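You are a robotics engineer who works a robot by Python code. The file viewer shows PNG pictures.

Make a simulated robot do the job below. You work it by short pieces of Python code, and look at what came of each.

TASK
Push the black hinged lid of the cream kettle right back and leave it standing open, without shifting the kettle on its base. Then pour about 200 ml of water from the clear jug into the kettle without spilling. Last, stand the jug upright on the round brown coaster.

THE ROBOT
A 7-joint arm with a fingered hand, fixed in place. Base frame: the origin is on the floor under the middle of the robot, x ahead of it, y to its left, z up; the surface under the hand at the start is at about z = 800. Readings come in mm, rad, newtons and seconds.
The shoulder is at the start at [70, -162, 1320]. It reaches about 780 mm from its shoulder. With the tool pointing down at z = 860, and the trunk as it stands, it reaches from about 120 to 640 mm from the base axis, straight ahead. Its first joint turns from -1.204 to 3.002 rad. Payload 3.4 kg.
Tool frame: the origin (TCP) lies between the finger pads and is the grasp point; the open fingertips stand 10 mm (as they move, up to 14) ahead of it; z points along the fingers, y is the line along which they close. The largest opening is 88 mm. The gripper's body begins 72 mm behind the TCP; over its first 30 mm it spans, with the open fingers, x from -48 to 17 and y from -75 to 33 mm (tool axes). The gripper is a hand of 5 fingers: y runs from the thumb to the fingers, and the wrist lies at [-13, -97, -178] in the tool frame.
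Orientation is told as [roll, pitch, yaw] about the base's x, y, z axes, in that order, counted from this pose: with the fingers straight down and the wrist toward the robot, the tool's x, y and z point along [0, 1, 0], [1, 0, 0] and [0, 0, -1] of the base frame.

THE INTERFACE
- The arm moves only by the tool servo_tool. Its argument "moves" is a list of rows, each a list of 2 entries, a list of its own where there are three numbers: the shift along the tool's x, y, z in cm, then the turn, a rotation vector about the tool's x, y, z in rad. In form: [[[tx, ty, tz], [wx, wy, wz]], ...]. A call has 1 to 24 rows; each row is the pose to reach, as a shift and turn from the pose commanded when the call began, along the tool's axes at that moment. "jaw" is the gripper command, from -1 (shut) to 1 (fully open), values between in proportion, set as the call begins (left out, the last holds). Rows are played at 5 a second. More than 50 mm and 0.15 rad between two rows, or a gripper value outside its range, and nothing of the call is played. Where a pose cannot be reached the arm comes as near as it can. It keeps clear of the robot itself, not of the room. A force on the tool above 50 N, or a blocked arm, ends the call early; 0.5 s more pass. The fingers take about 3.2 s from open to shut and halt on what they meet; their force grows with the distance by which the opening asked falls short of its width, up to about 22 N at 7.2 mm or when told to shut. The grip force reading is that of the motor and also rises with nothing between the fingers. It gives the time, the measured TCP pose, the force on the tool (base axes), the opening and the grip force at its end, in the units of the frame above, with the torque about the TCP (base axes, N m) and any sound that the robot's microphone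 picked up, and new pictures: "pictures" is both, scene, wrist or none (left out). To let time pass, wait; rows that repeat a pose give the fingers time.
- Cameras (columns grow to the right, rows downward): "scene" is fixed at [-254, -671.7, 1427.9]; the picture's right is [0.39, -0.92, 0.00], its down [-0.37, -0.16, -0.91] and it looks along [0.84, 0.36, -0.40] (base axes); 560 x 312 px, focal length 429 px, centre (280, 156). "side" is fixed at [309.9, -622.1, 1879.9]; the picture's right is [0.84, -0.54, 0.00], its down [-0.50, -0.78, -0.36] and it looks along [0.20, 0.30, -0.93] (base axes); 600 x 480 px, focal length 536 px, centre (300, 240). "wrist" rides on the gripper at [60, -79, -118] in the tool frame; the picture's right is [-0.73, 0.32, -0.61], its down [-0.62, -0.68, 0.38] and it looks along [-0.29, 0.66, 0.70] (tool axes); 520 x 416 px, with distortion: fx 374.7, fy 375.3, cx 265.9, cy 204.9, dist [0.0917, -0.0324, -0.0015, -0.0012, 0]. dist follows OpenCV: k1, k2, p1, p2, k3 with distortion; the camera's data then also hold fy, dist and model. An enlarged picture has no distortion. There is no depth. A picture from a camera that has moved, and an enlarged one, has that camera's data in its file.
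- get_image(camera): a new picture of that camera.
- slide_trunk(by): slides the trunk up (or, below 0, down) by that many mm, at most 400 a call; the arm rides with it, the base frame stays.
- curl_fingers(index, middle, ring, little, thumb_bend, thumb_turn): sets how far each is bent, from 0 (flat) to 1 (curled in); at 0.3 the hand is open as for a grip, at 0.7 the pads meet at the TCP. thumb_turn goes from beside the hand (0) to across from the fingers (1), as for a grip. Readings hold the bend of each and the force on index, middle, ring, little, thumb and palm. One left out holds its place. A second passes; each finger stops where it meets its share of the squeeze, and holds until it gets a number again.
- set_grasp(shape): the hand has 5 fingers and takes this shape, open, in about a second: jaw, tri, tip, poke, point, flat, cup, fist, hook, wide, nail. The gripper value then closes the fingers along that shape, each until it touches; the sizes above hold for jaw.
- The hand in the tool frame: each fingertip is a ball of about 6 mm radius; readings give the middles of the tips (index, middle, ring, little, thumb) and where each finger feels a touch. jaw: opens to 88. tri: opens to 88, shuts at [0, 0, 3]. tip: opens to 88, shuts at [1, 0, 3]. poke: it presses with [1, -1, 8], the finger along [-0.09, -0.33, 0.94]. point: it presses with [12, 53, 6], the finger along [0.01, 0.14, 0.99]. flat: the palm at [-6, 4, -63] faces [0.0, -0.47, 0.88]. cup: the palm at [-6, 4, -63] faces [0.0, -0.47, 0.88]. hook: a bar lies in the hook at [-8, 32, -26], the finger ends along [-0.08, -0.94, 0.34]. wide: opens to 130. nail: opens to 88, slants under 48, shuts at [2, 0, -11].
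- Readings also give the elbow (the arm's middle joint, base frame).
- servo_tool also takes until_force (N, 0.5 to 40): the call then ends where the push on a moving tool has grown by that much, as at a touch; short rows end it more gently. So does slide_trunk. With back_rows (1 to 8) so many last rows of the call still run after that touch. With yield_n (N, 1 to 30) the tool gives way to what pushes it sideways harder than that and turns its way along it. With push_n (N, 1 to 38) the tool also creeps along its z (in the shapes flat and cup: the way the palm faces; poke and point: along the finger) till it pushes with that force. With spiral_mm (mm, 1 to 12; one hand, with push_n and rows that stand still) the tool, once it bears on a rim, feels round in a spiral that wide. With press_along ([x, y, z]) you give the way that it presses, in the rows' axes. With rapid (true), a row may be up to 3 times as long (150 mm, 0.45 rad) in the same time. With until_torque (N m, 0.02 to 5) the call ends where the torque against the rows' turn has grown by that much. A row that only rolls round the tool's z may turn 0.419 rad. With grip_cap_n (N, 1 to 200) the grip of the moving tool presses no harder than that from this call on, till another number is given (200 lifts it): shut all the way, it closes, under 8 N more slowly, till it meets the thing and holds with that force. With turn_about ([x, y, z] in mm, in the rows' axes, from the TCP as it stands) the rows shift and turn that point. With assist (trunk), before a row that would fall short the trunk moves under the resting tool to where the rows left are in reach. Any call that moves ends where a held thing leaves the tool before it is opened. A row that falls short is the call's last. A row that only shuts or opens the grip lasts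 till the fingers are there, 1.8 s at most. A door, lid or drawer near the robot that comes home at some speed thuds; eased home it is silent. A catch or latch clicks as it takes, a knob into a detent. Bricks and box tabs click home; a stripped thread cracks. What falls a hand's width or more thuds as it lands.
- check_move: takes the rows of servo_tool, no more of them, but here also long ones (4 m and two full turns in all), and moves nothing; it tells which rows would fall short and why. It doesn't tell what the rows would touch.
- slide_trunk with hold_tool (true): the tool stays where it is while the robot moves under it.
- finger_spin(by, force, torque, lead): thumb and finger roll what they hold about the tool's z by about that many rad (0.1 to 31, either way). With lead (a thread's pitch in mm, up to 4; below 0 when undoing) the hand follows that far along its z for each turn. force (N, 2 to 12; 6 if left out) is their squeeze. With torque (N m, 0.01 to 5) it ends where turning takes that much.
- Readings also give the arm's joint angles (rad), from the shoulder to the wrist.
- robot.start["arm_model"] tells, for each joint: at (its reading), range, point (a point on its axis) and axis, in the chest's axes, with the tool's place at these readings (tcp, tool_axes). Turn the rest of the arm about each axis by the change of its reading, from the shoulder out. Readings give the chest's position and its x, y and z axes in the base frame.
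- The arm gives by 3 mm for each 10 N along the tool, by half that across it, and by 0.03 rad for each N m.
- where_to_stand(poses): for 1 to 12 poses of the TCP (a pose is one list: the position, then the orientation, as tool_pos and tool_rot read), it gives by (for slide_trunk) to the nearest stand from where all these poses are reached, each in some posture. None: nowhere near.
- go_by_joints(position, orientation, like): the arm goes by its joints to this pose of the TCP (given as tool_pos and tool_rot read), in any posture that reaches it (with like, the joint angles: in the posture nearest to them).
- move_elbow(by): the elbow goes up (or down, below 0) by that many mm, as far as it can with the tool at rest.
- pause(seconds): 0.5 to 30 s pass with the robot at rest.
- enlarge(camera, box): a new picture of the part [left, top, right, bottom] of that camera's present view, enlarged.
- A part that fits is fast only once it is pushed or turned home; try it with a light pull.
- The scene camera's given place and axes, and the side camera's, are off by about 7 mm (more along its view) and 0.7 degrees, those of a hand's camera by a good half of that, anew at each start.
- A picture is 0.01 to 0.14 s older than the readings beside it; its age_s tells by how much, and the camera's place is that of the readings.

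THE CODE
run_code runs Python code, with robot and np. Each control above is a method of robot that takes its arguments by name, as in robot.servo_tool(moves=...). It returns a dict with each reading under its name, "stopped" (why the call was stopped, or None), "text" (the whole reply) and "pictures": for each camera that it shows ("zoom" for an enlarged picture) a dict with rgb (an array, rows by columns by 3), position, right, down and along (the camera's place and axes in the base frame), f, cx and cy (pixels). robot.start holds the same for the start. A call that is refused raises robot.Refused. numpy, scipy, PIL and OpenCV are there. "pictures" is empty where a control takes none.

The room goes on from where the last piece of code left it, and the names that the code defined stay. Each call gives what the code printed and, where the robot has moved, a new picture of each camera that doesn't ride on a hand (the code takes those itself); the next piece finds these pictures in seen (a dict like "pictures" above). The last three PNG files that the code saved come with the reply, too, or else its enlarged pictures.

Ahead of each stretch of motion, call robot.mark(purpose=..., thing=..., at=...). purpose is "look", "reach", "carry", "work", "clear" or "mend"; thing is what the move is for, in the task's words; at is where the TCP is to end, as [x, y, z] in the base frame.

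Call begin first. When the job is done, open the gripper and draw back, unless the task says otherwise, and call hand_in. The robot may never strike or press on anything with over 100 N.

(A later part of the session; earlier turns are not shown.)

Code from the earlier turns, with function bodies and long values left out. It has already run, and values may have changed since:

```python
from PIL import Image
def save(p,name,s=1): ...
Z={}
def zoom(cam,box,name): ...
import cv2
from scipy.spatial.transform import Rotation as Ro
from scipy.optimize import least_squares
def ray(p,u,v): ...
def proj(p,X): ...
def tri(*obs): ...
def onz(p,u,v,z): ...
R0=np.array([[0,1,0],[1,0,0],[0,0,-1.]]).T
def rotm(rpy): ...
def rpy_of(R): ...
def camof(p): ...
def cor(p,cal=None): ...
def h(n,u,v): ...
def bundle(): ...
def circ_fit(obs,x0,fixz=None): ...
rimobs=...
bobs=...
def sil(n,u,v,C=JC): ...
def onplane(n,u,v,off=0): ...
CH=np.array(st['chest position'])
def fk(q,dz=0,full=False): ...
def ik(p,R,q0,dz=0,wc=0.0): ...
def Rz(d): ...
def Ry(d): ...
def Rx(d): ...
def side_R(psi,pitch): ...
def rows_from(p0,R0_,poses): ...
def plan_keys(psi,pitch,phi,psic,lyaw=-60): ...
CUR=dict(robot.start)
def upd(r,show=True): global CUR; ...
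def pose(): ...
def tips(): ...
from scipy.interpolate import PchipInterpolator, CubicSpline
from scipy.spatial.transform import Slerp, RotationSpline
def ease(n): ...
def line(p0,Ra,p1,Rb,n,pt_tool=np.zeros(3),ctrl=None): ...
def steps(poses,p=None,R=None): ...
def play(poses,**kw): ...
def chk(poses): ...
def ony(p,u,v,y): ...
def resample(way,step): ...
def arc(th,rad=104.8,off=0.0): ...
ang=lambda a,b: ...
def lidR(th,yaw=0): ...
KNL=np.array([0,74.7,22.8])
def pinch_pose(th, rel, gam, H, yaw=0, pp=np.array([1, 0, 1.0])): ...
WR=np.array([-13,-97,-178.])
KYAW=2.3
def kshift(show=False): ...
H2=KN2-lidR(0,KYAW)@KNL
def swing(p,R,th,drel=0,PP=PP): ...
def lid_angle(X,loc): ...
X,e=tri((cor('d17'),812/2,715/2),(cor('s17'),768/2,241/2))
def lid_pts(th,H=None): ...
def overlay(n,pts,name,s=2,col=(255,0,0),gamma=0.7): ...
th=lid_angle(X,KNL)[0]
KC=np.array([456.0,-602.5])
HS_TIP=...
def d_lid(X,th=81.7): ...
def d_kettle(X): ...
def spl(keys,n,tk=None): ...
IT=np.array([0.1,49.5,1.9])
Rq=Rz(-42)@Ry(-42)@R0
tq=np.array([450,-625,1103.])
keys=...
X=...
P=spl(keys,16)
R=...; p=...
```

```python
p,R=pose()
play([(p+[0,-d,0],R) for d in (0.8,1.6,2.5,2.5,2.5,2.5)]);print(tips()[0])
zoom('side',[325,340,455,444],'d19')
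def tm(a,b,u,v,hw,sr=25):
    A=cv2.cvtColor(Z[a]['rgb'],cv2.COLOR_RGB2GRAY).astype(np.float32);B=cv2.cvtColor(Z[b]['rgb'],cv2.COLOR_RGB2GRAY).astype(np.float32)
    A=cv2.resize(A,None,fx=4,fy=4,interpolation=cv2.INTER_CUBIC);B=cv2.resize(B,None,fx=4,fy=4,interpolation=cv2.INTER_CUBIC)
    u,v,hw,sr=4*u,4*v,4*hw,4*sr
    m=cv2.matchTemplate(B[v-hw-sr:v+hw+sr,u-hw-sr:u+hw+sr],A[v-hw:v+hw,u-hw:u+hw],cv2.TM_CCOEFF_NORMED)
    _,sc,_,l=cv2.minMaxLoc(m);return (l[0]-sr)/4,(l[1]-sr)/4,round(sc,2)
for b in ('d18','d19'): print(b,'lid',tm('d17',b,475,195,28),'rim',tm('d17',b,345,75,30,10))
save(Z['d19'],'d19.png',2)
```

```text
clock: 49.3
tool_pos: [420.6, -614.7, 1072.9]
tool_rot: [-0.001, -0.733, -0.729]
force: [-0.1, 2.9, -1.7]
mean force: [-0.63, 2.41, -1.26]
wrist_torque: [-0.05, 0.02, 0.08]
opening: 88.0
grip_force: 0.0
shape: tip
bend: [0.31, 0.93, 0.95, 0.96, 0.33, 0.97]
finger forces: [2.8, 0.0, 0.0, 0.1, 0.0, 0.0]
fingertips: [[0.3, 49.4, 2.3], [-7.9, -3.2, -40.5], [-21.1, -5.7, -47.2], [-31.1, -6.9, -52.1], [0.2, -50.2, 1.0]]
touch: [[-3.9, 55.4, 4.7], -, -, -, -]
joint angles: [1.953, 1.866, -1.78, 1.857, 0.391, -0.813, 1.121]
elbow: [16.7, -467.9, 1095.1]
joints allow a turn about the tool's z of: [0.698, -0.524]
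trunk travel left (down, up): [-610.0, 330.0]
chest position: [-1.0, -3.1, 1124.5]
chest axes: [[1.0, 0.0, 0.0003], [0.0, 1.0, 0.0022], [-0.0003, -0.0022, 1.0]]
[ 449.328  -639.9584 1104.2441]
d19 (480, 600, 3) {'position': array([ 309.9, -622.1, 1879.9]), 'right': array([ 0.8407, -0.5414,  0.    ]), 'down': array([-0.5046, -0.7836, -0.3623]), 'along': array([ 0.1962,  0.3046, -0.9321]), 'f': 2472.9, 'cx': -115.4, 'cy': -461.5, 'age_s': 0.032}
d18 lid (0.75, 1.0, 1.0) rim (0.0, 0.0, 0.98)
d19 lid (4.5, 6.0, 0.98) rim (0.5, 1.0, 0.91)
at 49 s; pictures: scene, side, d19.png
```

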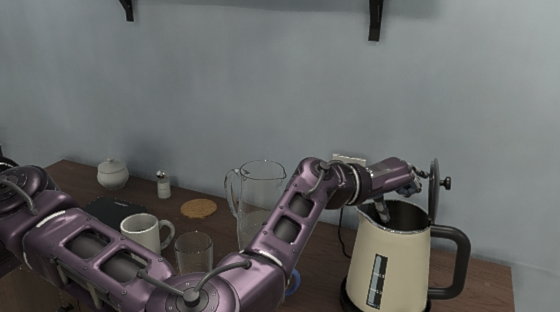

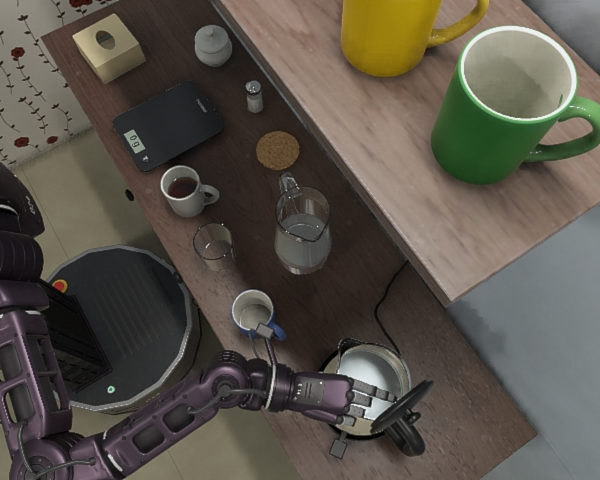

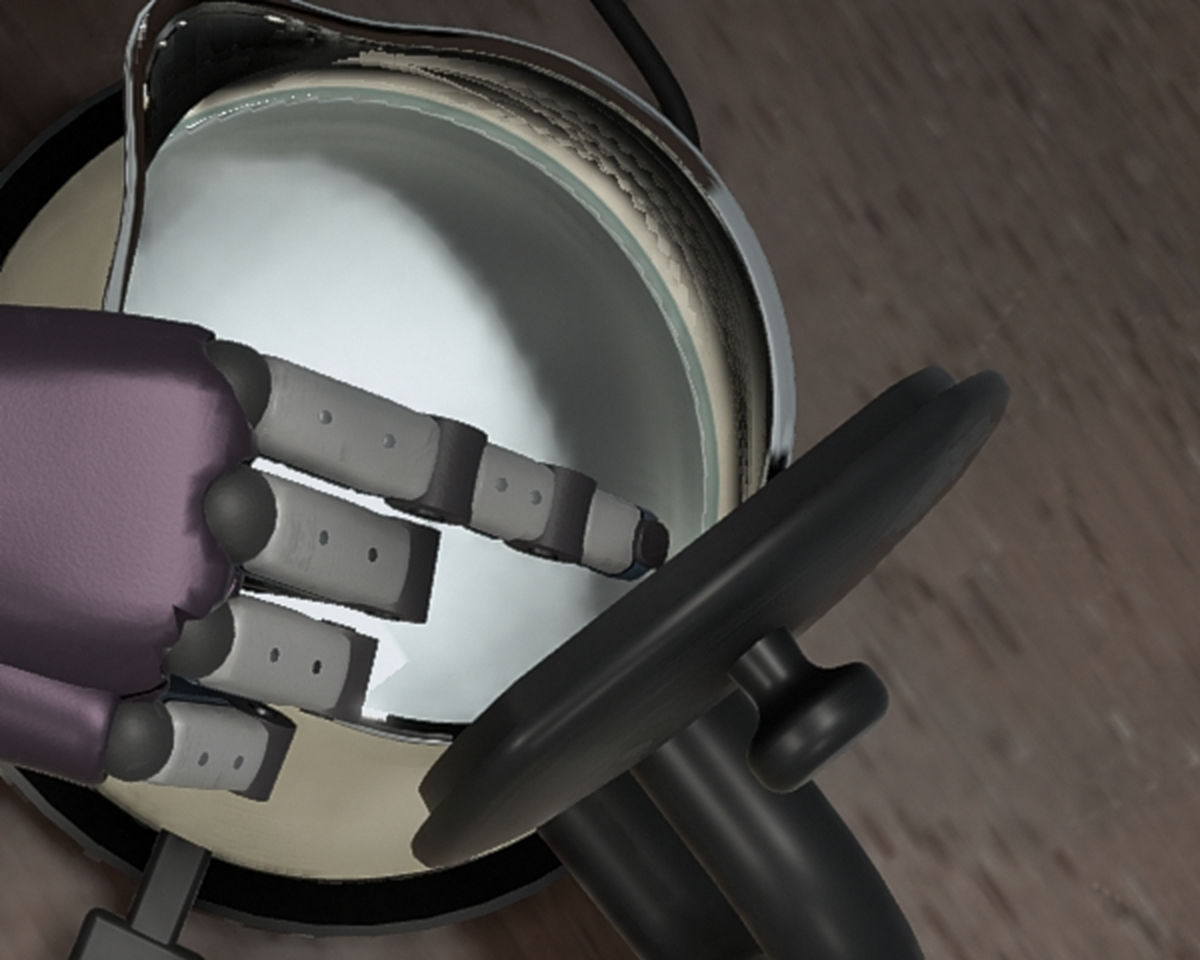

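```python
p15=np.array([455.1,-587.8,1035.2]);R15=rotm([-1.64,-0.004,1.096])
def ontoolx(n,u,v,p,R,x):
    o,d=ray(cor(n),u/2,v/2);o=R.T@(o-p);d=R.T@d
    return (o+d*(x-o[0])/d[0]).round(1)
for nm,u,v,x in [('iPIP',247,250,-3),('iDIP',413,270,-5),('itip',520,318,0),('mPIP',297,280,-16),('mDIP',322,482,-14),('rPIP',274,327,-31),('rDIP',268,516,-29),('lPIP',219,389,-43),('lDIP',219,525,-39),('ltip',120,560,-30.4)]:
    print(nm,ontoolx('d15',u,v,p15,R15,x))
p14=np.array([457.9,-586.9,1038.8]);R14=rotm([-1.221,0.002,1.083])
for nm,u,v,x in [('iMCP',415,245,10),('mMCP',468,255,-8),('lMCP',520,293,-41),('lPIP',757,370,-43),('lDIP',695,498,-39),('ltip',578,485,-31.5),('palm',560,370,-40),('palm',500,580,-40),('palm',445,700,-40)]:
    print(nm,ontoolx('d14',u,v,p14,R14,x))
p1=np.array([265.2,-371.4,1247.3]);R1=rotm([0.002,-0.001,0.004])
print('little PIP .8',R1.T@(tri((cor('sh1'),644/2,351/2),(cor('dh1'),540/2,785/2))[0]-p1))
p6=np.array([410.8,-490.1,1032.8]);R6=rotm([0.002,0.142,-1.081])
for nm,u,v,x in [('lMCP',232,122,-41),('lPIP',136,300,-43),('lDIP',27,265,-39),('iPIP',358,146,3),('iDIP',428,231,3)]:
    print(nm,ontoolx('s6',u,v,p6,R6,x))
p18=np.array([421.4,-613.0,1071.1]);R18=rotm([0.002,-0.735,-0.732])
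def ontooly(n,u,v,p,R,y):
    o,d=ray(cor(n),u/2,v/2);o=R.T@(o-p);d=R.T@d
    return (o+d*(y-o[1])/d[1]).round(1)
for nm,u,v,y in [('iMCP',222,372,20),('mMCP',228,497,22),('rMCP',188,625,22),('lMCP',130,725,20),('iPIP',450,455,36),('mPIP',410,558,19),('rPIP',350,660,15),('lPIP',262,742,14)]:
    print(nm,ontooly('d18',u,v,p18,R18,y))
```

```text
iPIP [ -3.   33.3 -31.1]
iDIP [ -5.   28.1 -10.1]
itip [ 0.  21.2  3.1]
mPIP [-16.   26.8 -25.6]
mDIP [-14.    1.5 -25.7]
rPIP [-31.   19.1 -29.8]
rDIP [-29.   -3.7 -33.5]
lPIP [-43.   10.6 -37.9]
lDIP [-39.   -5.3 -39.9]
ltip [-30.4  -7.2 -52.5]
iMCP [ 10.   31.3 -59.8]
mMCP [ -8.   26.7 -60.6]
lMCP [-41.   16.1 -69.2]
lPIP [-43.    5.7 -39.8]
lDIP [-39.   -8.7 -48.2]
ltip [-31.5  -5.6 -60. ]
palm [-40.    6.9 -64.6]
palm [-40.  -17.4 -75.4]
palm [-40.  -30.9 -84.1]
little PIP .8 [-42.3598   9.3692 -38.9754]
lMCP [-41.   19.2 -68.9]
lPIP [-43.   10.5 -38.1]
lDIP [-39.   -6.4 -40.2]
iPIP [  3.   57.  -45.9]
iDIP [  3.   72.4 -31.8]
iMCP [ 10.   20.  -60.4]
mMCP [ -7.6  22.  -57.9]
rMCP [-26.7  22.  -63.6]
lMCP [-42.   20.  -71.5]
iPIP [  5.3  36.  -23.5]
mPIP [-8.2 19.  -7.4]
rPIP [-24.8  15.  -14.4]
lPIP [-39.4  14.  -32.5]
at 49 s; pictures: none, as the robot has not moved
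```

```python
print('jug rim',circ_fit(rimobs,[515,-300,1010,45])[0],'bottom',circ_fit(bobs,[515,-300,803,50],802)[0],'coaster',circ_fit([('dc',[(373,480),(890,480),(635,254),(630,710),(450,322),(820,322),(450,650)])],[609,-56,805,50],805)[0])
JC=circ_fit(rimobs,[515,-300,1010,45])[0][:2];ZT=800.3
JAZ=-102.0
fT=np.array([0,0.883,0.469]);nT=np.array([0,-0.469,0.883]);xT=np.array([1.,0,0])
HT=np.stack([xT,fT,nT],1)     # hand frame (x,f,n) in tool axes
def hand_in_jug(r,z,rho,pitch,fpl):
    # jug frame: X spout, Z up, origin at the bottom; handle along -X, f along +Y
    er=np.array([-1.,0,0]);Zu=np.array([0,0,1.]);f=np.array([0,1.,0]);a=np.radians(rho)
    M=Rx(-pitch)@np.stack([np.cos(a)*Zu+np.sin(a)*er,f,np.cos(a)*er-np.sin(a)*Zu],1)
    R=M@HT.T
    return np.array([-r,0,z-ZT])-M@np.array([10,fpl,-67.3]),R
def comp(A,B): return A[0]+A[1]@B[0],A[1]@B[1]
def inv(A): return -A[1].T@A[0],A[1].T
J0=(np.r_[JC,ZT],Rz(JAZ))
LIP=np.array([62,0,211.])
def jug_at_lip(L,phi,tilt):
    R=Rz(phi)@Ry(tilt);return np.array(L,float)-R@LIP,R
pre=comp(J0,hand_in_jug(75,956,4,10,100))
ins=comp(J0,hand_in_jug(75,956,4,10,-20))
gr=hand_in_jug(83,963,24,2,-19);gs=hand_in_jug(87,957,-5,2,-19)
seq=[pre,ins,comp(J0,gr),comp((J0[0]+[0,0,40],J0[1]),gr),comp(jug_at_lip([485,-470,1070],-105,45),gs),comp(jug_at_lip([461,-583,1045],-105,70),gs),comp(jug_at_lip([461,-583,1040],-105,85),gs),comp(jug_at_lip([485,-470,1070],-105,45),gs),comp((J0[0]+[20,50,50],J0[1]),gr),comp((np.array([609,-57,805.]),Rz(-85)),gr),comp((np.array([609,-57,805.]),Rz(-85)),hand_in_jug(75,956,4,10,100))]
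for a,B in seq: print(a.round(),rpy_of(B).round(2),'wrist',(a+B@WR).round())
p,R=pose()
for up in (165,):
    print('up',up)
    chk([(p+[-10,40,5],R),(p+[-10,40,5-up],R)]+[(a-[0,0,up],B) for a,B in seq])
    chk([(p+[-10,40,5],R),(pre[0]+[0,0,90],pre[1]),(pre[0]+[0,0,90-up],pre[1])]+[(a-[0,0,up],B) for a,B in seq])
for seed in ([0,0.4,-0.1,2.0,0,-0.3,1.5],[0.1,0.8,-0.5,2.0,-1,-0.5,2.5]):
    q=np.array(seed)
    for a,B in seq:
        q,e=ik(a,B,q,-30,1.0);pts=fk(q,-30,True)[2];print(q.round(2),round(e,1),pts[3].round())
```

```text
jug rim [ 523.5 -295.1 1011.2   49.1] bottom [ 523.8 -296.1  802.    53.2] coaster [609.3 -56.6 805.   50.2]
[ 454. -136.  959.] [ 1.43  0.12 -0.7 ] wrist [ 267. -211.  983.]
[ 570. -160.  938.] [ 1.43  0.12 -0.7 ] wrist [ 383. -235.  962.]
[ 570. -161.  926.] [ 1.18 -0.16 -0.66] wrist [ 384. -232.  965.]
[ 570. -161.  966.] [ 1.18 -0.16 -0.66] wrist [ 384. -232. 1005.]
[ 554. -286. 1182.] [ 2.37  0.39 -0.57] wrist [ 373. -306. 1092.]
[ 513. -463. 1229.] [ 2.85  0.48 -0.37] wrist [ 343. -440. 1119.]
[ 499. -513. 1251.] [-3.14  0.49 -0.23] wrist [ 337. -462. 1140.]
[ 554. -286. 1182.] [ 2.37  0.39 -0.57] wrist [ 373. -306. 1092.]
[ 590. -111.  976.] [ 1.18 -0.16 -0.66] wrist [ 404. -182. 1015.]
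[614.  84. 931.] [ 1.18 -0.16 -0.36] wrist [457. -37. 970.]
[496.  75. 964.] [ 1.43  0.12 -0.4 ] wrist [339. -51. 988.]
up 165
would fall short: row 9, 10, 11, 12, 13 (row 9: joint 2, 6 at its end (1 is at the shoulder); short by 19.0 mm and 2.164 rad; another posture of the arm reaches the last pose; with assist the robot looks for a place from which the rows are in reach)
fingertips at the last pose, as now bent (base frame): [[545.0, 56.0, 791.0], [480.0, 38.0, 795.0], [473.0, 31.0, 784.0], [468.0, 26.0, 775.0], [454.0, 94.0, 803.0]]
would fall short: row 2, 3, 10, 11, 12, 13, 14 (row 2: joint 4 at its end (1 is at the shoulder); short by 161.0 mm and 0.593 rad; another posture of the arm reaches the last pose; with assist the robot looks for a place from which the rows are in reach)
fingertips at the last pose, as now bent (base frame): [[545.0, 56.0, 791.0], [480.0, 38.0, 795.0], [473.0, 31.0, 784.0], [468.0, 26.0, 775.0], [454.0, 94.0, 803.0]]
[-0.3   0.36 -0.13  1.96  0.23 -0.21  1.66] 0.0 [  12. -267. 1004.]
[ 0.12  0.44 -0.31  1.49  0.36 -0.1   1.68] 0.0 [ 130. -285. 1012.]
[ 0.11  0.42 -0.29  1.5   0.16 -0.14  1.49] 0.0 [ 129. -280. 1010.]
[ 0.11  0.46 -0.27  1.65  0.18 -0.28  1.49] 0.0 [ 128. -290. 1014.]
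[ 0.08  0.44  0.13  1.85  0.87 -0.09  2.01] 0.0 [ 122. -297. 1016.]
[-0.08  0.92  0.18  1.67  1.17  0.29  2.59] 0.0 [  83. -409. 1104.]
[-0.1   0.95  0.26  1.65  1.4   0.31  2.66] 0.0 [  80. -417. 1115.]
[ 0.08  0.45  0.12  1.85  0.82 -0.09  2.07] 0.0 [ 121. -299. 1017.]
[ 0.18  0.31 -0.28  1.64  0.08 -0.37  1.47] 0.0 [ 150. -248. 1003.]
[ 0.46  0.04 -0.61  1.1   0.08 -0.11  1.42] 0.0 [ 229. -157. 1024.]
[ 0.05  0.11 -0.51  1.71  0.14 -0.32  1.56] 0.0 [ 110. -180.  983.]
[-0.26  0.54 -0.3   1.96 -0.56 -0.25  2.58] 0.0 [  28. -312. 1022.]
[ 0.14  0.5  -0.4   1.49 -0.32 -0.1   2.43] 0.0 [ 134. -299. 1020.]
[ 0.15  0.5  -0.41  1.5  -0.42 -0.15  2.16] 0.0 [ 136. -299. 1020.]
[ 0.17  0.59 -0.45  1.65 -0.25 -0.29  2.08] 0.0 [ 139. -322. 1034.]
[ 0.08  0.48  0.09  1.85  0.47 -0.07  2.44] 0.0 [ 120. -306. 1020.]
[-0.06  0.85  0.24  1.67  0.99  0.23  2.72] 0.0 [  85. -398. 1091.]
[-0.08  0.9   0.3   1.65  1.3   0.25  2.71] 0.0 [  83. -408. 1103.]
[ 0.08  0.46  0.12  1.85  0.78 -0.08  2.11] 0.0 [ 121. -300. 1017.]
[ 0.18  0.32 -0.3   1.64  0.05 -0.37  1.52] 0.0 [ 151. -251. 1004.]
[ 0.47  0.04 -0.62  1.1   0.04 -0.11  1.46] 0.0 [ 230. -157. 1024.]
[ 0.05  0.11 -0.52  1.71  0.11 -0.32  1.6 ] 0.0 [ 112. -182.  983.]
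at 49 s; pictures: scene, side
```

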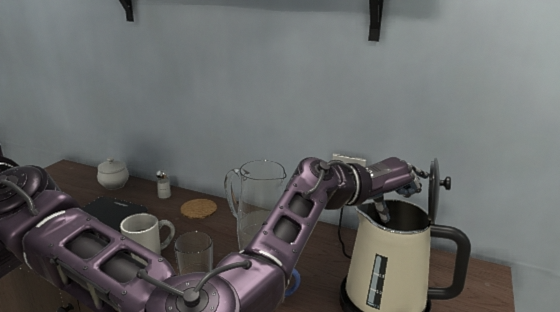

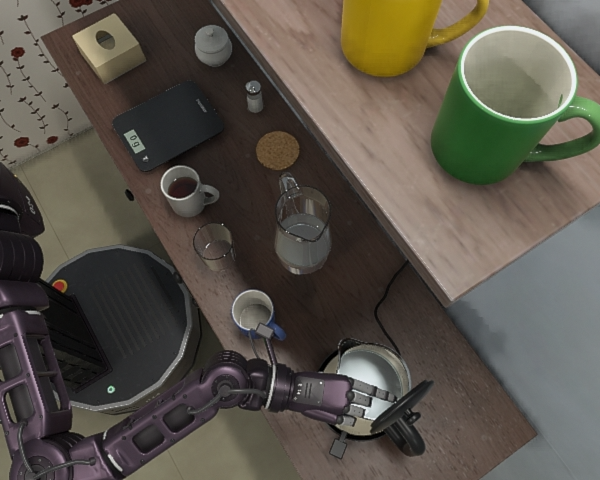

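```python
p,R=pose()
robot.mark(purpose='clear',thing='black hinged lid of the cream kettle',at=(p+[-15,40,165]).round().tolist())
play(line(p,R,p+[-15,40,4],R,4),grip_cap_n=200)
upd(robot.slide_trunk(by=160))
DZ=CUR['chest position'][2]-CH[2]
pre1=comp(J0,hand_in_jug(75,956,4,10,110));pre1=(pre1[0]+[0,0,25],pre1[1])
qg,e=ik(*pre1,np.array([-0.28,0.5,-0.2,2.0,0.0,-0.3,1.9]),DZ,0.5);print(qg.round(2),e)
qc=np.array(CUR['joint angles']);ft=np.array(CUR['fingertips'])
for s in np.linspace(0,1,11):
    a,B,pts=fk(qc+(qg-qc)*s,DZ,True)
    print(round(s,1),'idx',(a+B@ft[0]).round(),'thumb',(a+B@ft[4]).round(),'little',(a+B@[-45,15,-50]).round(),'wrist',pts[5].round(),'elbow',pts[3].round(),'d jug',round(np.hypot(*((a+B@ft[0])[:2]-JC))))
zoom('side',[325,340,455,444],'d20');print('lid',tm('d17','d20',475,195,28),'rim',tm('d17','d20',345,75,30,10),'switch',tm('d17','d20',90,425,25,10))
zoom('scene',[330,250,430,312],'sg20');save(Z['sg20'],'sg20.png',2)
```

```text
clock: 50.6
tool_pos: [406.8, -575.0, 1075.4]
tool_rot: [0.004, -0.734, -0.734]
force: [-0.3, 0.1, 0.7]
wrist_torque: [0.0, 0.0, -0.02]
opening: 82.3
grip_force: 0.0
shape: tip
bend: [0.31, 0.93, 0.95, 0.96, 0.3, 0.97]
finger forces: [0.0, 0.1, 0.0, 0.1, 0.0, 0.0]
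fingertips: [[1.0, 50.1, 1.7], [-7.9, -3.2, -40.5], [-21.1, -5.7, -47.2], [-31.1, -6.9, -52.1], [0.2, -50.2, 1.0]]
joint angles: [1.944, 1.913, -1.751, 2.046, 0.365, -0.956, 1.164]
elbow: [0.0, -459.9, 1090.0]
joints allow a turn about the tool's z of: [0.524, -0.698]
trunk travel left (down, up): [-610.0, 330.0]
chest position: [-1.1, -3.6, 1124.5]
chest axes: [[1.0, 0.0, 0.0003], [0.0, 1.0, 0.0026], [-0.0003, -0.0026, 1.0]]
clock: 53.2
tool_pos: [406.3, -576.8, 1235.6]
tool_rot: [0.003, -0.733, -0.733]
force: [0.5, 0.9, -0.3]
wrist_torque: [-0.03, 0.0, -0.02]
opening: 82.3
grip_force: 0.0
shape: tip
bend: [0.31, 0.93, 0.95, 0.96, 0.3, 0.97]
finger forces: [0.1, 0.0, 0.0, 0.0, 0.0, 0.0]
fingertips: [[1.0, 50.1, 1.7], [-7.9, -3.2, -40.5], [-21.1, -5.7, -47.2], [-31.1, -6.9, -52.1], [0.2, -50.2, 1.0]]
joint angles: [1.962, 1.915, -1.768, 2.047, 0.361, -0.958, 1.162]
elbow: [-0.5, -462.0, 1251.1]
trunk travel left (down, up): [-770.0, 170.0]
chest position: [-0.4, -3.7, 1285.0]
chest axes: [[1.0, 0.0, 0.0003], [0.0, 1.0, 0.0028], [-0.0003, -0.0028, 1.0]]
[-0.32  0.43 -0.15  2.1   0.02 -0.31  1.92] 0.0014292443147493246
0.0 idx [ 437. -597. 1270.] thumb [ 380. -547. 1203.] little [ 361. -590. 1284.] wrist [ 257. -453. 1304.] elbow [   0. -461. 1250.] d jug 314
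0.1 idx [ 497. -535. 1286.] thumb [ 434. -500. 1217.] little [ 421. -541. 1301.] wrist [ 295. -423. 1312.] elbow [  39. -470. 1279.] d jug 241
0.2 idx [ 552. -455. 1275.] thumb [ 483. -433. 1206.] little [ 479. -476. 1289.] wrist [ 332. -385. 1302.] elbow [  84. -471. 1288.] d jug 162
0.3 idx [ 590. -367. 1243.] thumb [ 516. -353. 1176.] little [ 523. -403. 1256.] wrist [ 361. -344. 1277.] elbow [ 128. -466. 1276.] d jug 98
0.4 idx [ 607. -281. 1202.] thumb [ 529. -271. 1139.] little [ 547. -329. 1211.] wrist [ 379. -304. 1243.] elbow [ 164. -454. 1245.] d jug 85
0.5 idx [ 605. -206. 1162.] thumb [ 524. -195. 1105.] little [ 553. -263. 1163.] wrist [ 385. -267. 1204.] elbow [ 184. -437. 1201.] d jug 121
0.6 idx [ 591. -150. 1127.] thumb [ 506. -133. 1077.] little [ 543. -210. 1117.] wrist [ 379. -237. 1163.] elbow [ 186. -414. 1148.] d jug 160
0.7 idx [ 572. -117. 1097.] thumb [ 483.  -91. 1058.] little [ 524. -175. 1075.] wrist [ 363. -216. 1123.] elbow [ 166. -388. 1096.] d jug 184
0.8 idx [ 550. -110. 1065.] thumb [ 460.  -72. 1041.] little [ 498. -159. 1034.] wrist [ 339. -205. 1084.] elbow [ 127. -357. 1051.] d jug 187
0.9 idx [ 523. -127. 1027.] thumb [ 437.  -76. 1020.] little [ 463. -163.  992.] wrist [ 304. -203. 1046.] elbow [  72. -323. 1020.] d jug 168
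1.0 idx [ 484. -164.  980.] thumb [ 407. -101.  992.] little [ 416. -183.  947.] wrist [ 258. -209. 1010.] elbow [   7. -286. 1008.] d jug 137
d20 (480, 600, 3) {'position': array([ 309.9, -622.1, 1879.9]), 'right': array([ 0.8407, -0.5414,  0.    ]), 'down': array([-0.5046, -0.7836, -0.3623]), 'along': array([ 0.1962,  0.3046, -0.9321]), 'f': 2472.9, 'cx': -115.4, 'cy': -461.5, 'age_s': 0.037}
lid (0.5, 0.75, 1.0) rim (0.0, 0.5, 0.97) switch (0.5, 0.5, 0.99)
sg20 (312, 560, 3) {'position': array([-254. , -671.7, 1427.9]), 'right': array([ 0.3907, -0.9205,  0.    ]), 'down': array([-0.3717, -0.1578, -0.9148]), 'along': array([ 0.8421,  0.3574, -0.4038]), 'f': 2156.9, 'cx': -223.2, 'cy': -473.0, 'age_s': 0.021}
at 53 s; pictures: scene, side, d20.png, sg20.png
```

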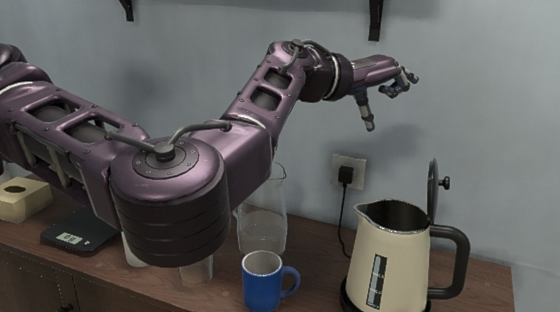

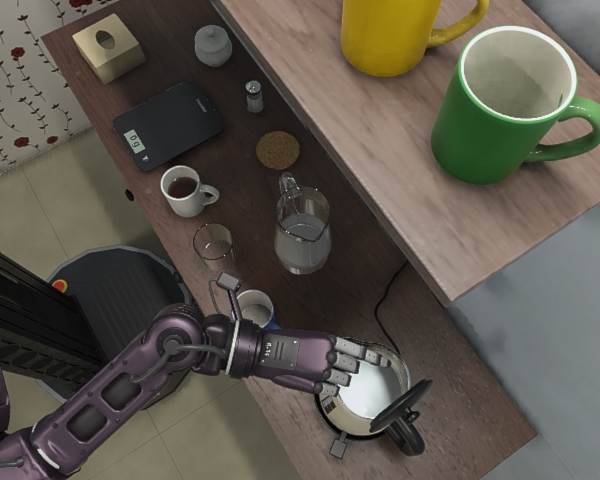

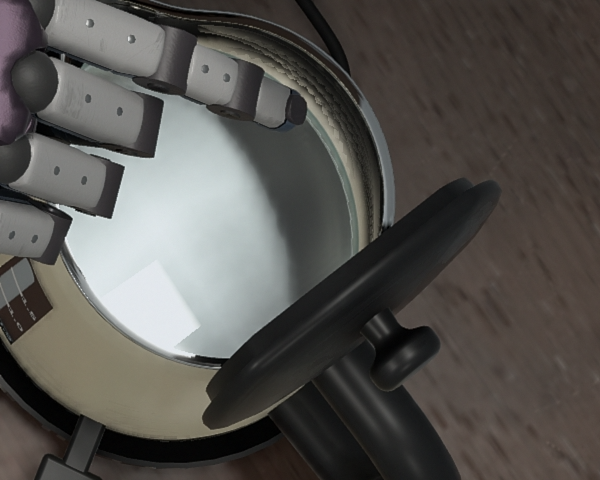

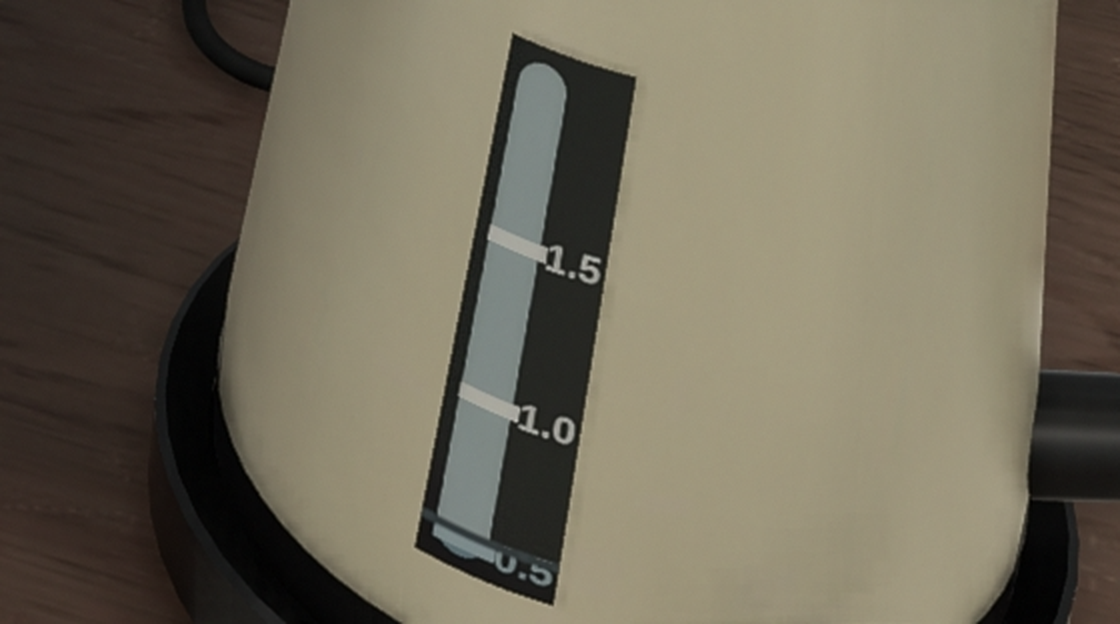

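```python
p,R=pose()
mid=line(p,R,pre1[0],pre1[1],4,WR,ctrl=np.array([300,-300,1200]))
def seq_for(phi,az_c=-85):
    return [ins,comp(J0,gr),comp((J0[0]+[0,0,40],J0[1]),gr),comp(jug_at_lip([475,-470,1070],(phi+JAZ)/2,45),gs),comp(jug_at_lip([458,-583,1045],phi,70),gs),comp(jug_at_lip([458,-583,1040],phi,85),gs),comp(jug_at_lip([475,-470,1070],(phi+JAZ)/2,45),gs),comp((J0[0]+[20,50,50],J0[1]),gr),comp((np.array([609,-57,805.]),Rz(az_c)),gr),comp((np.array([609,-57,805.]),Rz(az_c)),hand_in_jug(75,956,4,10,100))]
for phi in (-75,-90,-105,-120,-135):
    t=robot.check_move(moves=rows_from(p,R,mid+seq_for(phi)))['text'];print(phi,t.split('\n')[0])
```

```text
-75 would fall short: row 9, 10, 11 (row 9: joint 7 at its end (1 is at the shoulder); short by 52.0 mm and 0.157 rad; another posture of the arm reaches the last pose; with assist the robot looks for a place from which the rows are in reach)
-90 would fall short: row 10, 11, 12, 13, 14 (row 10: joint 1, 7 at its end (1 is at the shoulder); short by 50.0 mm and 5.201 rad; another posture of the arm reaches the last pose; with assist the robot looks for a place from which the rows are in reach)
-105 would fall short: row 10, 11, 12, 13, 14 (row 10: joint 2, 6 at its end (1 is at the shoulder); short by 18.0 mm and 2.164 rad; another posture of the arm reaches the last pose; with assist the robot looks for a place from which the rows are in reach)
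-120 would fall short: row 10, 11, 12, 13, 14 (row 10: joint 2, 6 at its end (1 is at the shoulder); short by 17.0 mm and 1.85 rad; another posture of the arm reaches the last pose; with assist the robot looks for a place from which the rows are in reach)
-135 every row is in reach
at 53 s; pictures: scene, side
```

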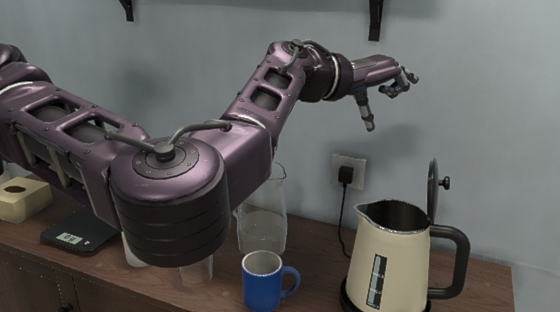

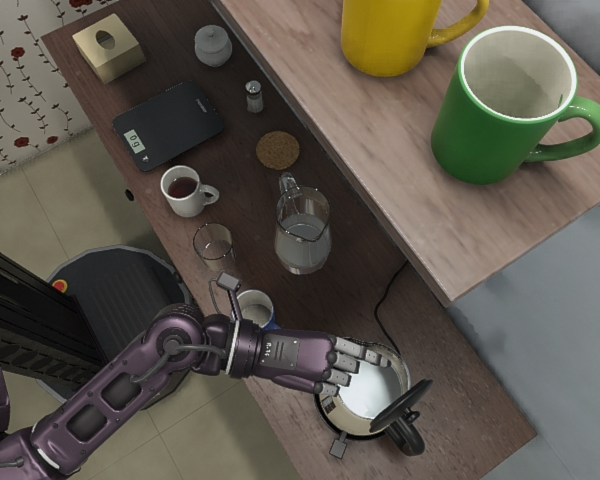

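```python
def seq_for(phi,az_c=-85,tmax=85,g2=None):
    g2=gs if g2 is None else g2
    L=np.r_[KC,1040]-Rz(phi)@[20,0,0]
    m=comp(jug_at_lip([470,-470,1070],phi,45),g2)
    return [ins,comp(J0,gr),comp((J0[0]+[0,0,40],J0[1]),gr),m,comp(jug_at_lip(L+[0,0,5],phi,70),g2),comp(jug_at_lip(L,phi,tmax),g2),comp(jug_at_lip(L+[0,0,5],phi,70),g2),m,comp((J0[0]+[20,50,50],J0[1]),gr),comp((np.array([609,-57,805.]),Rz(az_c)),gr),comp((np.array([609,-57,805.]),Rz(az_c)),hand_in_jug(75,956,4,10,100))]
for phi in (-115,-120,-125,-130,-135,-140):
  for tmax in (80,90):
    t=robot.check_move(moves=rows_from(p,R,mid+seq_for(phi,tmax=tmax)))['text'];print(phi,tmax,t.split('\n')[0][:130])
for phi in (-120,-130,-140):
    q=np.array([0,0.6,-0.3,2.0,0,-0.3,2.0]);print(phi)
    S=seq_for(phi)[:6]
    for i,(a,B) in enumerate(S):
        for aa,BB in (line(*S[i-1],a,B,4) if i else [(a,B)]): q,e=ik(aa,BB,q,DZ,0.5)
        pts=fk(q,DZ,True)[2];print(q.round(2),round(e,1),pts[3].round(),pts[5].round())
```

```text
-115 80 every row is in reach
-115 90 would fall short: row 10, 11, 12, 13, 14, 15 (row 10: joint 2, 6 at its end (1 is at the shoulder); short by 22.0 mm and 1.745 rad
-120 80 every row is in reach
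-120 90 would fall short: row 10, 11 (row 10: joint 2, 6 at its end (1 is at the shoulder); short by 20.0 mm and 1.588 rad; another postur
-125 80 every row is in reach
-125 90 would fall short: row 10, 11 (row 10: joint 2, 6 at its end (1 is at the shoulder); short by 17.0 mm and 1.449 rad; another postur
-130 80 every row is in reach
-130 90 every row is in reach
-135 80 every row is in reach
-135 90 every row is in reach
-140 80 every row is in reach
-140 90 every row is in reach
-120
[ 0.12  0.48 -0.35  1.51  0.06 -0.11  2.02] 0.0 [ 131. -294. 1011.] [ 383. -235.  963.]
[ 0.13  0.47 -0.34  1.52 -0.1  -0.16  1.79] 0.0 [ 132. -291. 1010.] [ 384. -231.  966.]
[ 0.13  0.53 -0.35  1.67 -0.02 -0.29  1.77] 0.0 [ 133. -308. 1019.] [ 384. -231. 1006.]
[ 0.24  0.16  0.28  1.78  0.38 -0.18  2.13] 0.0 [ 169. -217.  996.] [ 404. -283. 1092.]
[ 0.26  0.48  0.41  1.59  0.88 -0.04  2.33] 0.0 [ 164. -313. 1032.] [ 389. -417. 1120.]
[ 0.35  0.39  0.6   1.61  1.04 -0.17  2.29] 0.0 [ 188. -292. 1030.] [ 378. -437. 1140.]
-130
[ 0.12  0.48 -0.35  1.51  0.06 -0.11  2.02] 0.0 [ 131. -294. 1011.] [ 383. -235.  963.]
[ 0.13  0.47 -0.34  1.52 -0.1  -0.16  1.79] 0.0 [ 132. -291. 1010.] [ 384. -231.  966.]
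[ 0.13  0.53 -0.35  1.67 -0.02 -0.29  1.77] 0.0 [ 133. -308. 1019.] [ 384. -231. 1006.]
[ 0.38  0.    0.4   1.65  0.23 -0.14  2.03] 0.0 [ 210. -173. 1008.] [ 437. -274. 1092.]
[ 0.44  0.33  0.51  1.48  0.68 -0.04  2.24] 0.0 [ 214. -273. 1034.] [ 422. -408. 1120.]
[ 0.5   0.27  0.67  1.52  0.84 -0.12  2.21] 0.0 [ 231. -259. 1039.] [ 408. -426. 1140.]
-140
[ 0.12  0.48 -0.35  1.51  0.06 -0.11  2.02] 0.0 [ 131. -294. 1011.] [ 383. -235.  963.]
[ 0.13  0.47 -0.34  1.52 -0.1  -0.16  1.79] 0.0 [ 132. -291. 1010.] [ 384. -231.  966.]
[ 0.13  0.53 -0.35  1.67 -0.02 -0.29  1.77] 0.0 [ 133. -308. 1019.] [ 384. -231. 1006.]
[ 0.55 -0.11  0.55  1.49  0.12 -0.02  1.9 ] 0.0 [ 251. -142. 1034.] [ 472. -272. 1092.]
[0.6  0.24 0.6  1.32 0.52 0.06 2.16] 0.0 [ 256. -249. 1053.] [ 457. -405. 1120.]
[0.63 0.21 0.72 1.4  0.7  0.02 2.14] 0.0 [ 264. -243. 1057.] [ 439. -420. 1140.]
at 53 s; pictures: scene, side
```

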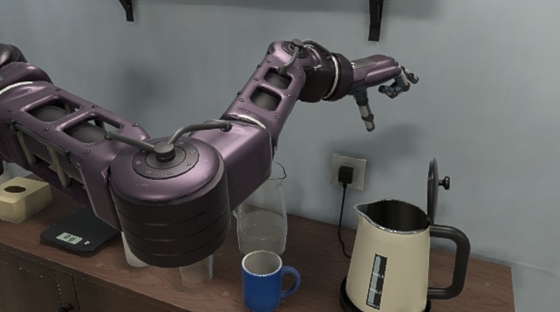

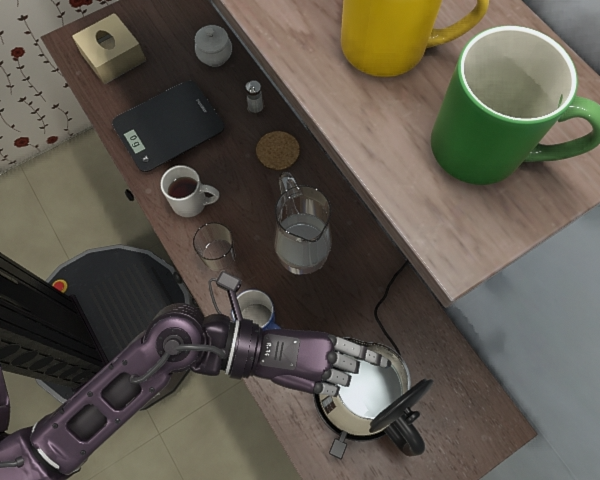

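```python
robot.mark(purpose='reach',thing='handle of the clear jug',at=ins[0].round().tolist())
upd(robot.curl_fingers(index=0.03,middle=0.03,ring=0.03,little=0.03),False)
p,R=pose()
pre1=comp(J0,hand_in_jug(60,956,4,10,112));pre1=(pre1[0]+[0,0,6],pre1[1])
P=line(p,R,pre1[0],pre1[1],20,WR,ctrl=np.array([270,-280,1200]));print(steps(P))
for a,B in P[::2]:
    t=a+B@[-9,89,-16];print(t.round(),round(np.hypot(*(t[:2]-JC))))
t=robot.check_move(moves=rows_from(p,R,P[1::2]+seq_for(-128,tmax=85)))['text'];print(t)
if t.startswith('every'):
    play(P);print(tips())
    zoom('side',[180,130,340,258],'d21')
    zoom('wrist',[150,40,450,280],'w21')
    for n in ['d21','w21']: save(Z[n],n+'.png',2)
```

```text
(np.float64(40.901616633641666), 0.12188263151992479)
[ 442. -617. 1304.] 332
[ 448. -593. 1284.] 308
[ 457. -551. 1247.] 264
[ 468. -496. 1200.] 208
[ 480. -433. 1146.] 145
[ 489. -370. 1091.] 82
[ 494. -313. 1042.] 34
[ 497. -267. 1000.] 39
[ 496. -236.  969.] 65
[ 495. -220.  952.] 81
every row is in reach
fingertips at the last pose, as now bent (base frame): [[554.0, 49.0, 963.0], [496.0, 55.0, 956.0], [487.0, 49.0, 944.0], [479.0, 42.0, 935.0], [453.0, 95.0, 968.0]]
clock: 59.7
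tool_pos: [449.1, -180.2, 1014.6]
tool_rot: [1.287, -0.096, -0.769]
force: [0.1, -3.0, 9.9]
wrist_torque: [-0.79, -0.35, -0.1]
opening: 116.4
grip_force: 4.9
shape: fingers
bend: [0.0, 0.04, 0.0, 0.03, 0.32, 0.99]
finger forces: [0.0, 1.8, 8.5, 0.1, 0.0, 0.0]
fingertips: [[9.0, 80.0, -18.8], [-11.6, 84.0, -10.4], [-17.1, 87.2, -27.0], [-43.7, 62.0, -27.8], [0.2, -50.2, 1.0]]
touch: [-, [-17.1, 84.0, -9.7], [-22.3, 80.7, -30.9], -, -]
joint angles: [-0.115, 0.991, -0.593, 2.192, -0.796, -0.71, 2.909]
elbow: [73.2, -410.7, 1099.5]
joints allow a turn about the tool's z of: [1.92, -0.349]
trunk travel left (down, up): [-771.0, 169.0]
chest position: [-2.8, -2.3, 1285.5]
chest axes: [[1.0, 0.0, 0.0012], [0.0, 1.0, 0.0021], [-0.0012, -0.0021, 1.0]]
stops so far: 1, the hardest at 55 N
stopped in row 18: the force on the tool passed its limit at 55 N (the readings are from after the stop); the commanded pose is now the measured one
[[ 494.5677 -245.8089 1036.1082]
 [ 500.5497 -248.4029 1014.4655]
 [ 490.7291 -263.2184 1014.1432]
 [ 468.7335 -253.366   986.5323]
 [ 413.9047 -144.7266 1009.7006]]
d21 (480, 600, 3) {'position': array([ 309.9, -622.1, 1879.9]), 'right': array([ 0.8407, -0.5414,  0.    ]), 'down': array([-0.5046, -0.7836, -0.3623]), 'along': array([ 0.1962,  0.3046, -0.9321]), 'f': 2009.3, 'cx': 450.0, 'cy': 412.5, 'age_s': 0.017}
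w21 (417, 520, 3) {'position': array([ 319. , -188.9, 1095.4]), 'right': array([-0.2792, -0.8241, -0.4929]), 'down': array([-0.3041,  0.5627, -0.7686]), 'along': array([ 0.9108, -0.0646, -0.4077]), 'f': 659.9, 'cx': 201.8, 'cy': 285.1, 'age_s': 0.049}
at 60 s; hardest force stop 55 N; pictures: scene, side, d21.png, w21.png
```

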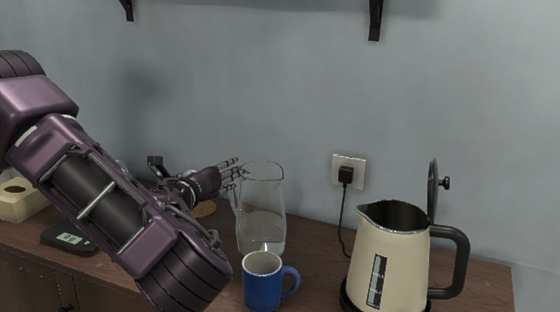

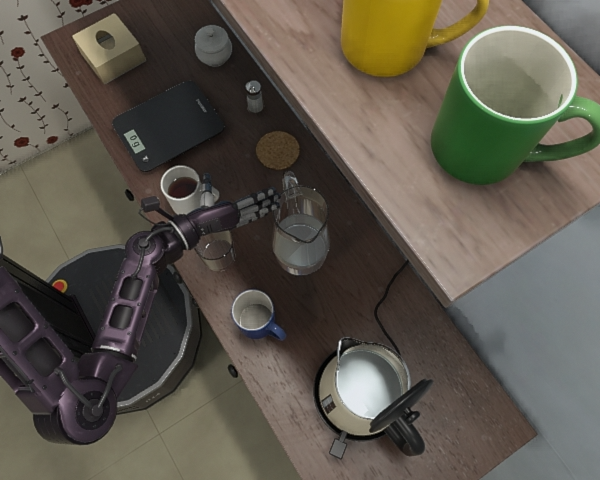

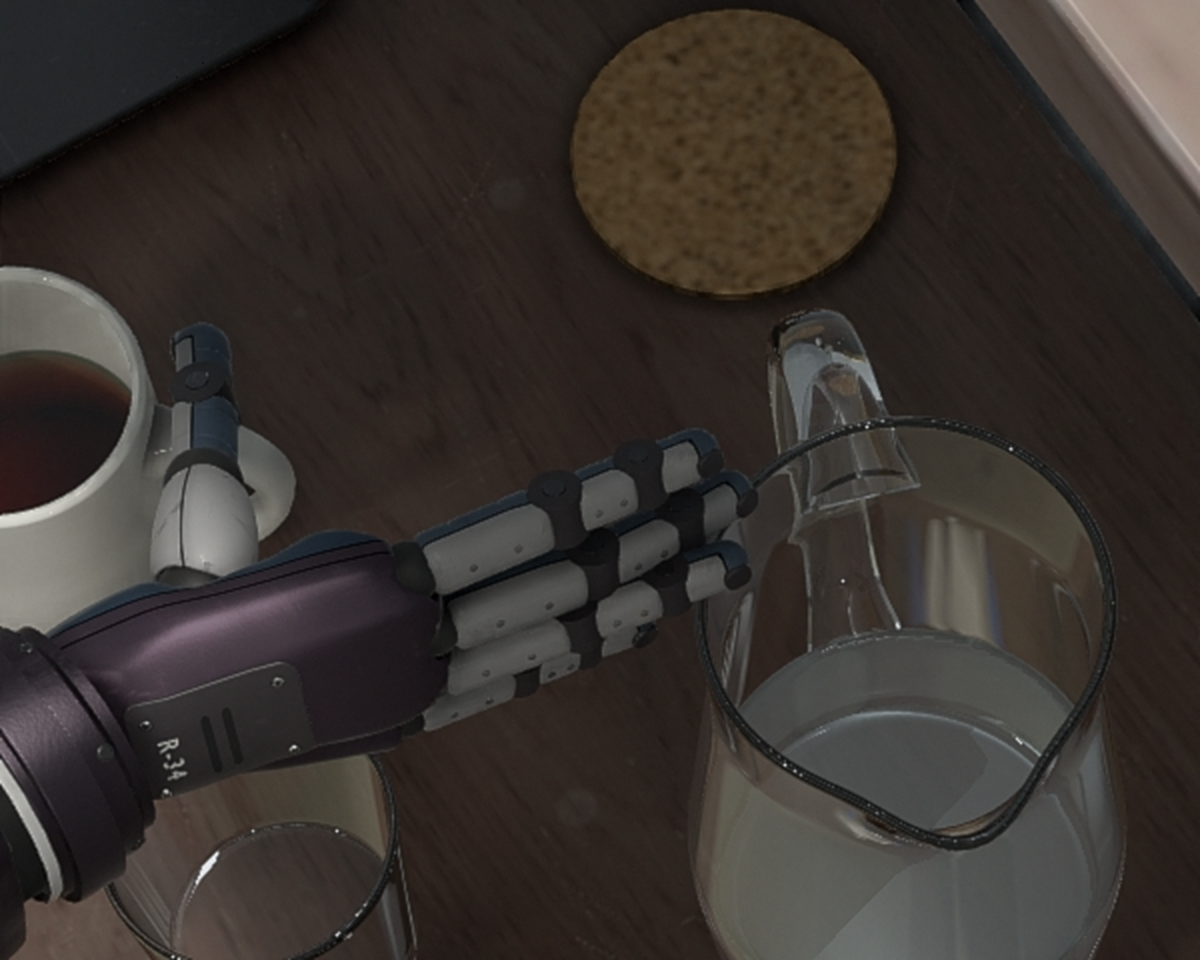

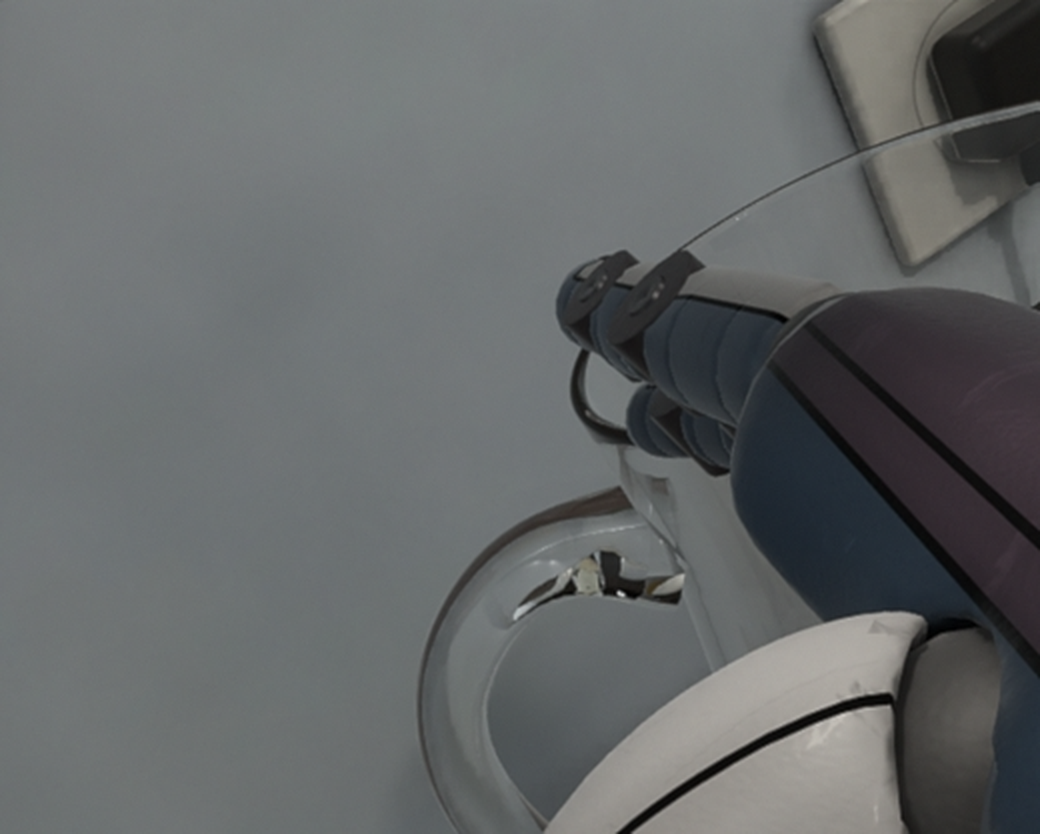

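```python
zoom('side',[250,165,355,285],'dj21');zoom('scene',[210,150,310,265],'sj21')
print('rim',tm('dj','dj21',370,260,45),'handle',tm('dj','dj21',240,50,30),'base',tm('dj','dj21',330,420,25))
for (u,v,hw,zz) in [(345,295,30,1011),(395,150,30,1011),(240,45,24,975),(330,425,25,802)]:
    du,dv,sc=tm('dj','dj21',u,v,hw,18);print(onz(cor('dj'),u,v,zz),onz(cor('dj'),u+du,v+dv,zz)-onz(cor('dj'),u,v,zz),sc)
save(Z['dj21'],'dj21.png',2);save(Z['sj21'],'sj21.png',2)
```

```text
dj21 (480, 600, 3) {'position': array([ 309.9, -622.1, 1879.9]), 'right': array([ 0.8407, -0.5414,  0.    ]), 'down': array([-0.5046, -0.7836, -0.3623]), 'along': array([ 0.1962,  0.3046, -0.9321]), 'f': 2143.2, 'cx': 290.0, 'cy': 300.0, 'age_s': 0.017}
sj21 (312, 560, 3) {'position': array([-254. , -671.7, 1427.9]), 'right': array([ 0.3907, -0.9205,  0.    ]), 'down': array([-0.3717, -0.1578, -0.9148]), 'along': array([ 0.8421,  0.3574, -0.4038]), 'f': 1162.8, 'cx': 334.3, 'cy': 16.3, 'age_s': 0.034}
Traceback (most recent call last):
  File "code44", line 3, in <module>
    print('rim',tm('dj','dj21',370,260,45),'handle',tm('dj','dj21',240,50,30),'base',tm('dj','dj21',330,420,25))
                                                    ~~^^^^^^^^^^^^^^^^^^^^^^^
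  File "code37", line 9, in tm
    m=cv2.matchTemplate(B[v-hw-sr:v+hw+sr,u-hw-sr:u+hw+sr],A[v-hw:v+hw,u-hw:u+hw],cv2.TM_CCOEFF_NORMED)
cv2.error: OpenCV(4.12.0) /io/opencv/modules/imgproc/src/templmatch.cpp:1179: error: (-215:Assertion failed) _img.size().height <= _templ.size().height && _img.size().width <= _templ.size().width in function 'matchTemplate'
at 60 s; pictures: dj21.png, sj21.png
```

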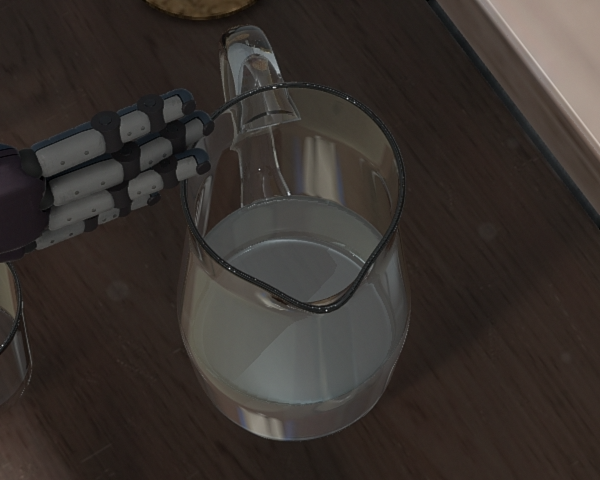

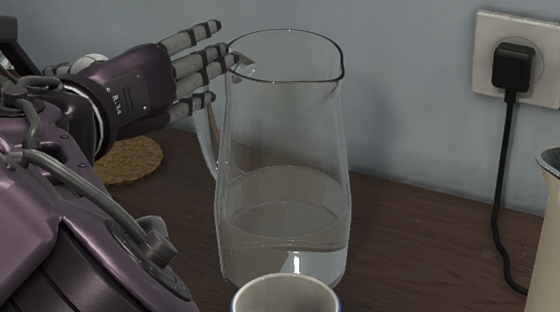

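```python
RIMA=np.radians([0,5,10,15,20,30,45,60,180]);RIMR=np.array([62,61.5,59.8,57.3,54.6,51.2,49.3,49.1,49.1])
PROF=np.array([[0,54.5],[23,57.4],[46,59.1],[64,59.7],[80,58.5],[103,56],[134,52.5],[155,50.3],[175,48.6],[187,49.1],[211,50.5]])
HCL=np.array([(46,979),(63,986),(78.5,985),(96,970.5),(105,946),(102.7,919.5),(95,897),(83,878),(64,864)],float);HCL[:,1]-=801
HCLf=resample(HCL,3)
def jug_pts():
    a=np.radians(np.arange(-180,180,4.));r=np.interp(np.abs(a),RIMA,RIMR)
    rim=np.stack([r*np.cos(a),r*np.sin(a),0*a+211],1)
    b=np.radians(np.arange(-180,180,8.));bot=np.stack([54*np.cos(b),54*np.sin(b),0*b+1.5],1)
    hd=np.stack([-HCLf[:,0],0*HCLf[:,0],HCLf[:,1]],1)
    return rim,bot,hd
JP=jug_pts()
def jw(J,X): return X@J[1].T+J[0]
def rim_fine():
    a=np.radians(np.arange(-180,180,0.25));r=PchipInterpolator(RIMA,RIMR)(np.abs(a))
    return np.stack([r*np.cos(a),r*np.sin(a),0*a+211],1)
RIMF=rim_fine()
def curve_res(J,n,uv,C):
    p=cor(n);out=[];W=jw(J,C)
    for u,v in uv:
        o,d=ray(p,u,v);D=W-o;E=D-np.outer(D@d,d);i=np.argmin((E**2).sum(1))
        t=W[(i+1)%len(W)]-W[i-1];nn=np.cross(d,t);nn/=np.linalg.norm(nn);out.append(E[i]@nn)
    return out
obs=[('dj21',[(188,205),(203,244),(231,269),(270,286),(300,302),(324,310),(345,297),(362,267),(388,231),(402,185),(390,137),(350,99),(300,85),(250,95)]),('sj21',[(290,30),(325,38),(339,55),(342,74),(320,79),(290,80),(255,78),(240,37)])]
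def f(x):
    J=(np.r_[x[:2],ZT],Rz(x[2]));return sum([curve_res(J,n,uv,RIMF) for n,uv in obs],[])
s=least_squares(f,[520,-294,-106]);print(s.x,np.round(s.fun,1))
JC=s.x[:2].copy();JAZ=s.x[2];J0=(np.r_[JC,ZT],Rz(JAZ))
overlay('dj21',jw(J0,np.vstack(JP)),'o1.png');overlay('sj21',jw(J0,np.vstack(JP)),'o2.png');overlay('w21',jw(J0,np.vstack(JP)),'o3.png')
```

```text
[ 520.1906 -292.4558 -107.7904] [ 1.7 -0.3 -0.7  1.   1.  -1.3  0.3  1.9  0.1 -0.3 -0.3  0.5  1.   2.2  0.6  0.5  1.8  0.1  1.5  1.1  0.7  0.6]
at 60 s; pictures: o1.png, o2.png, o3.png
```

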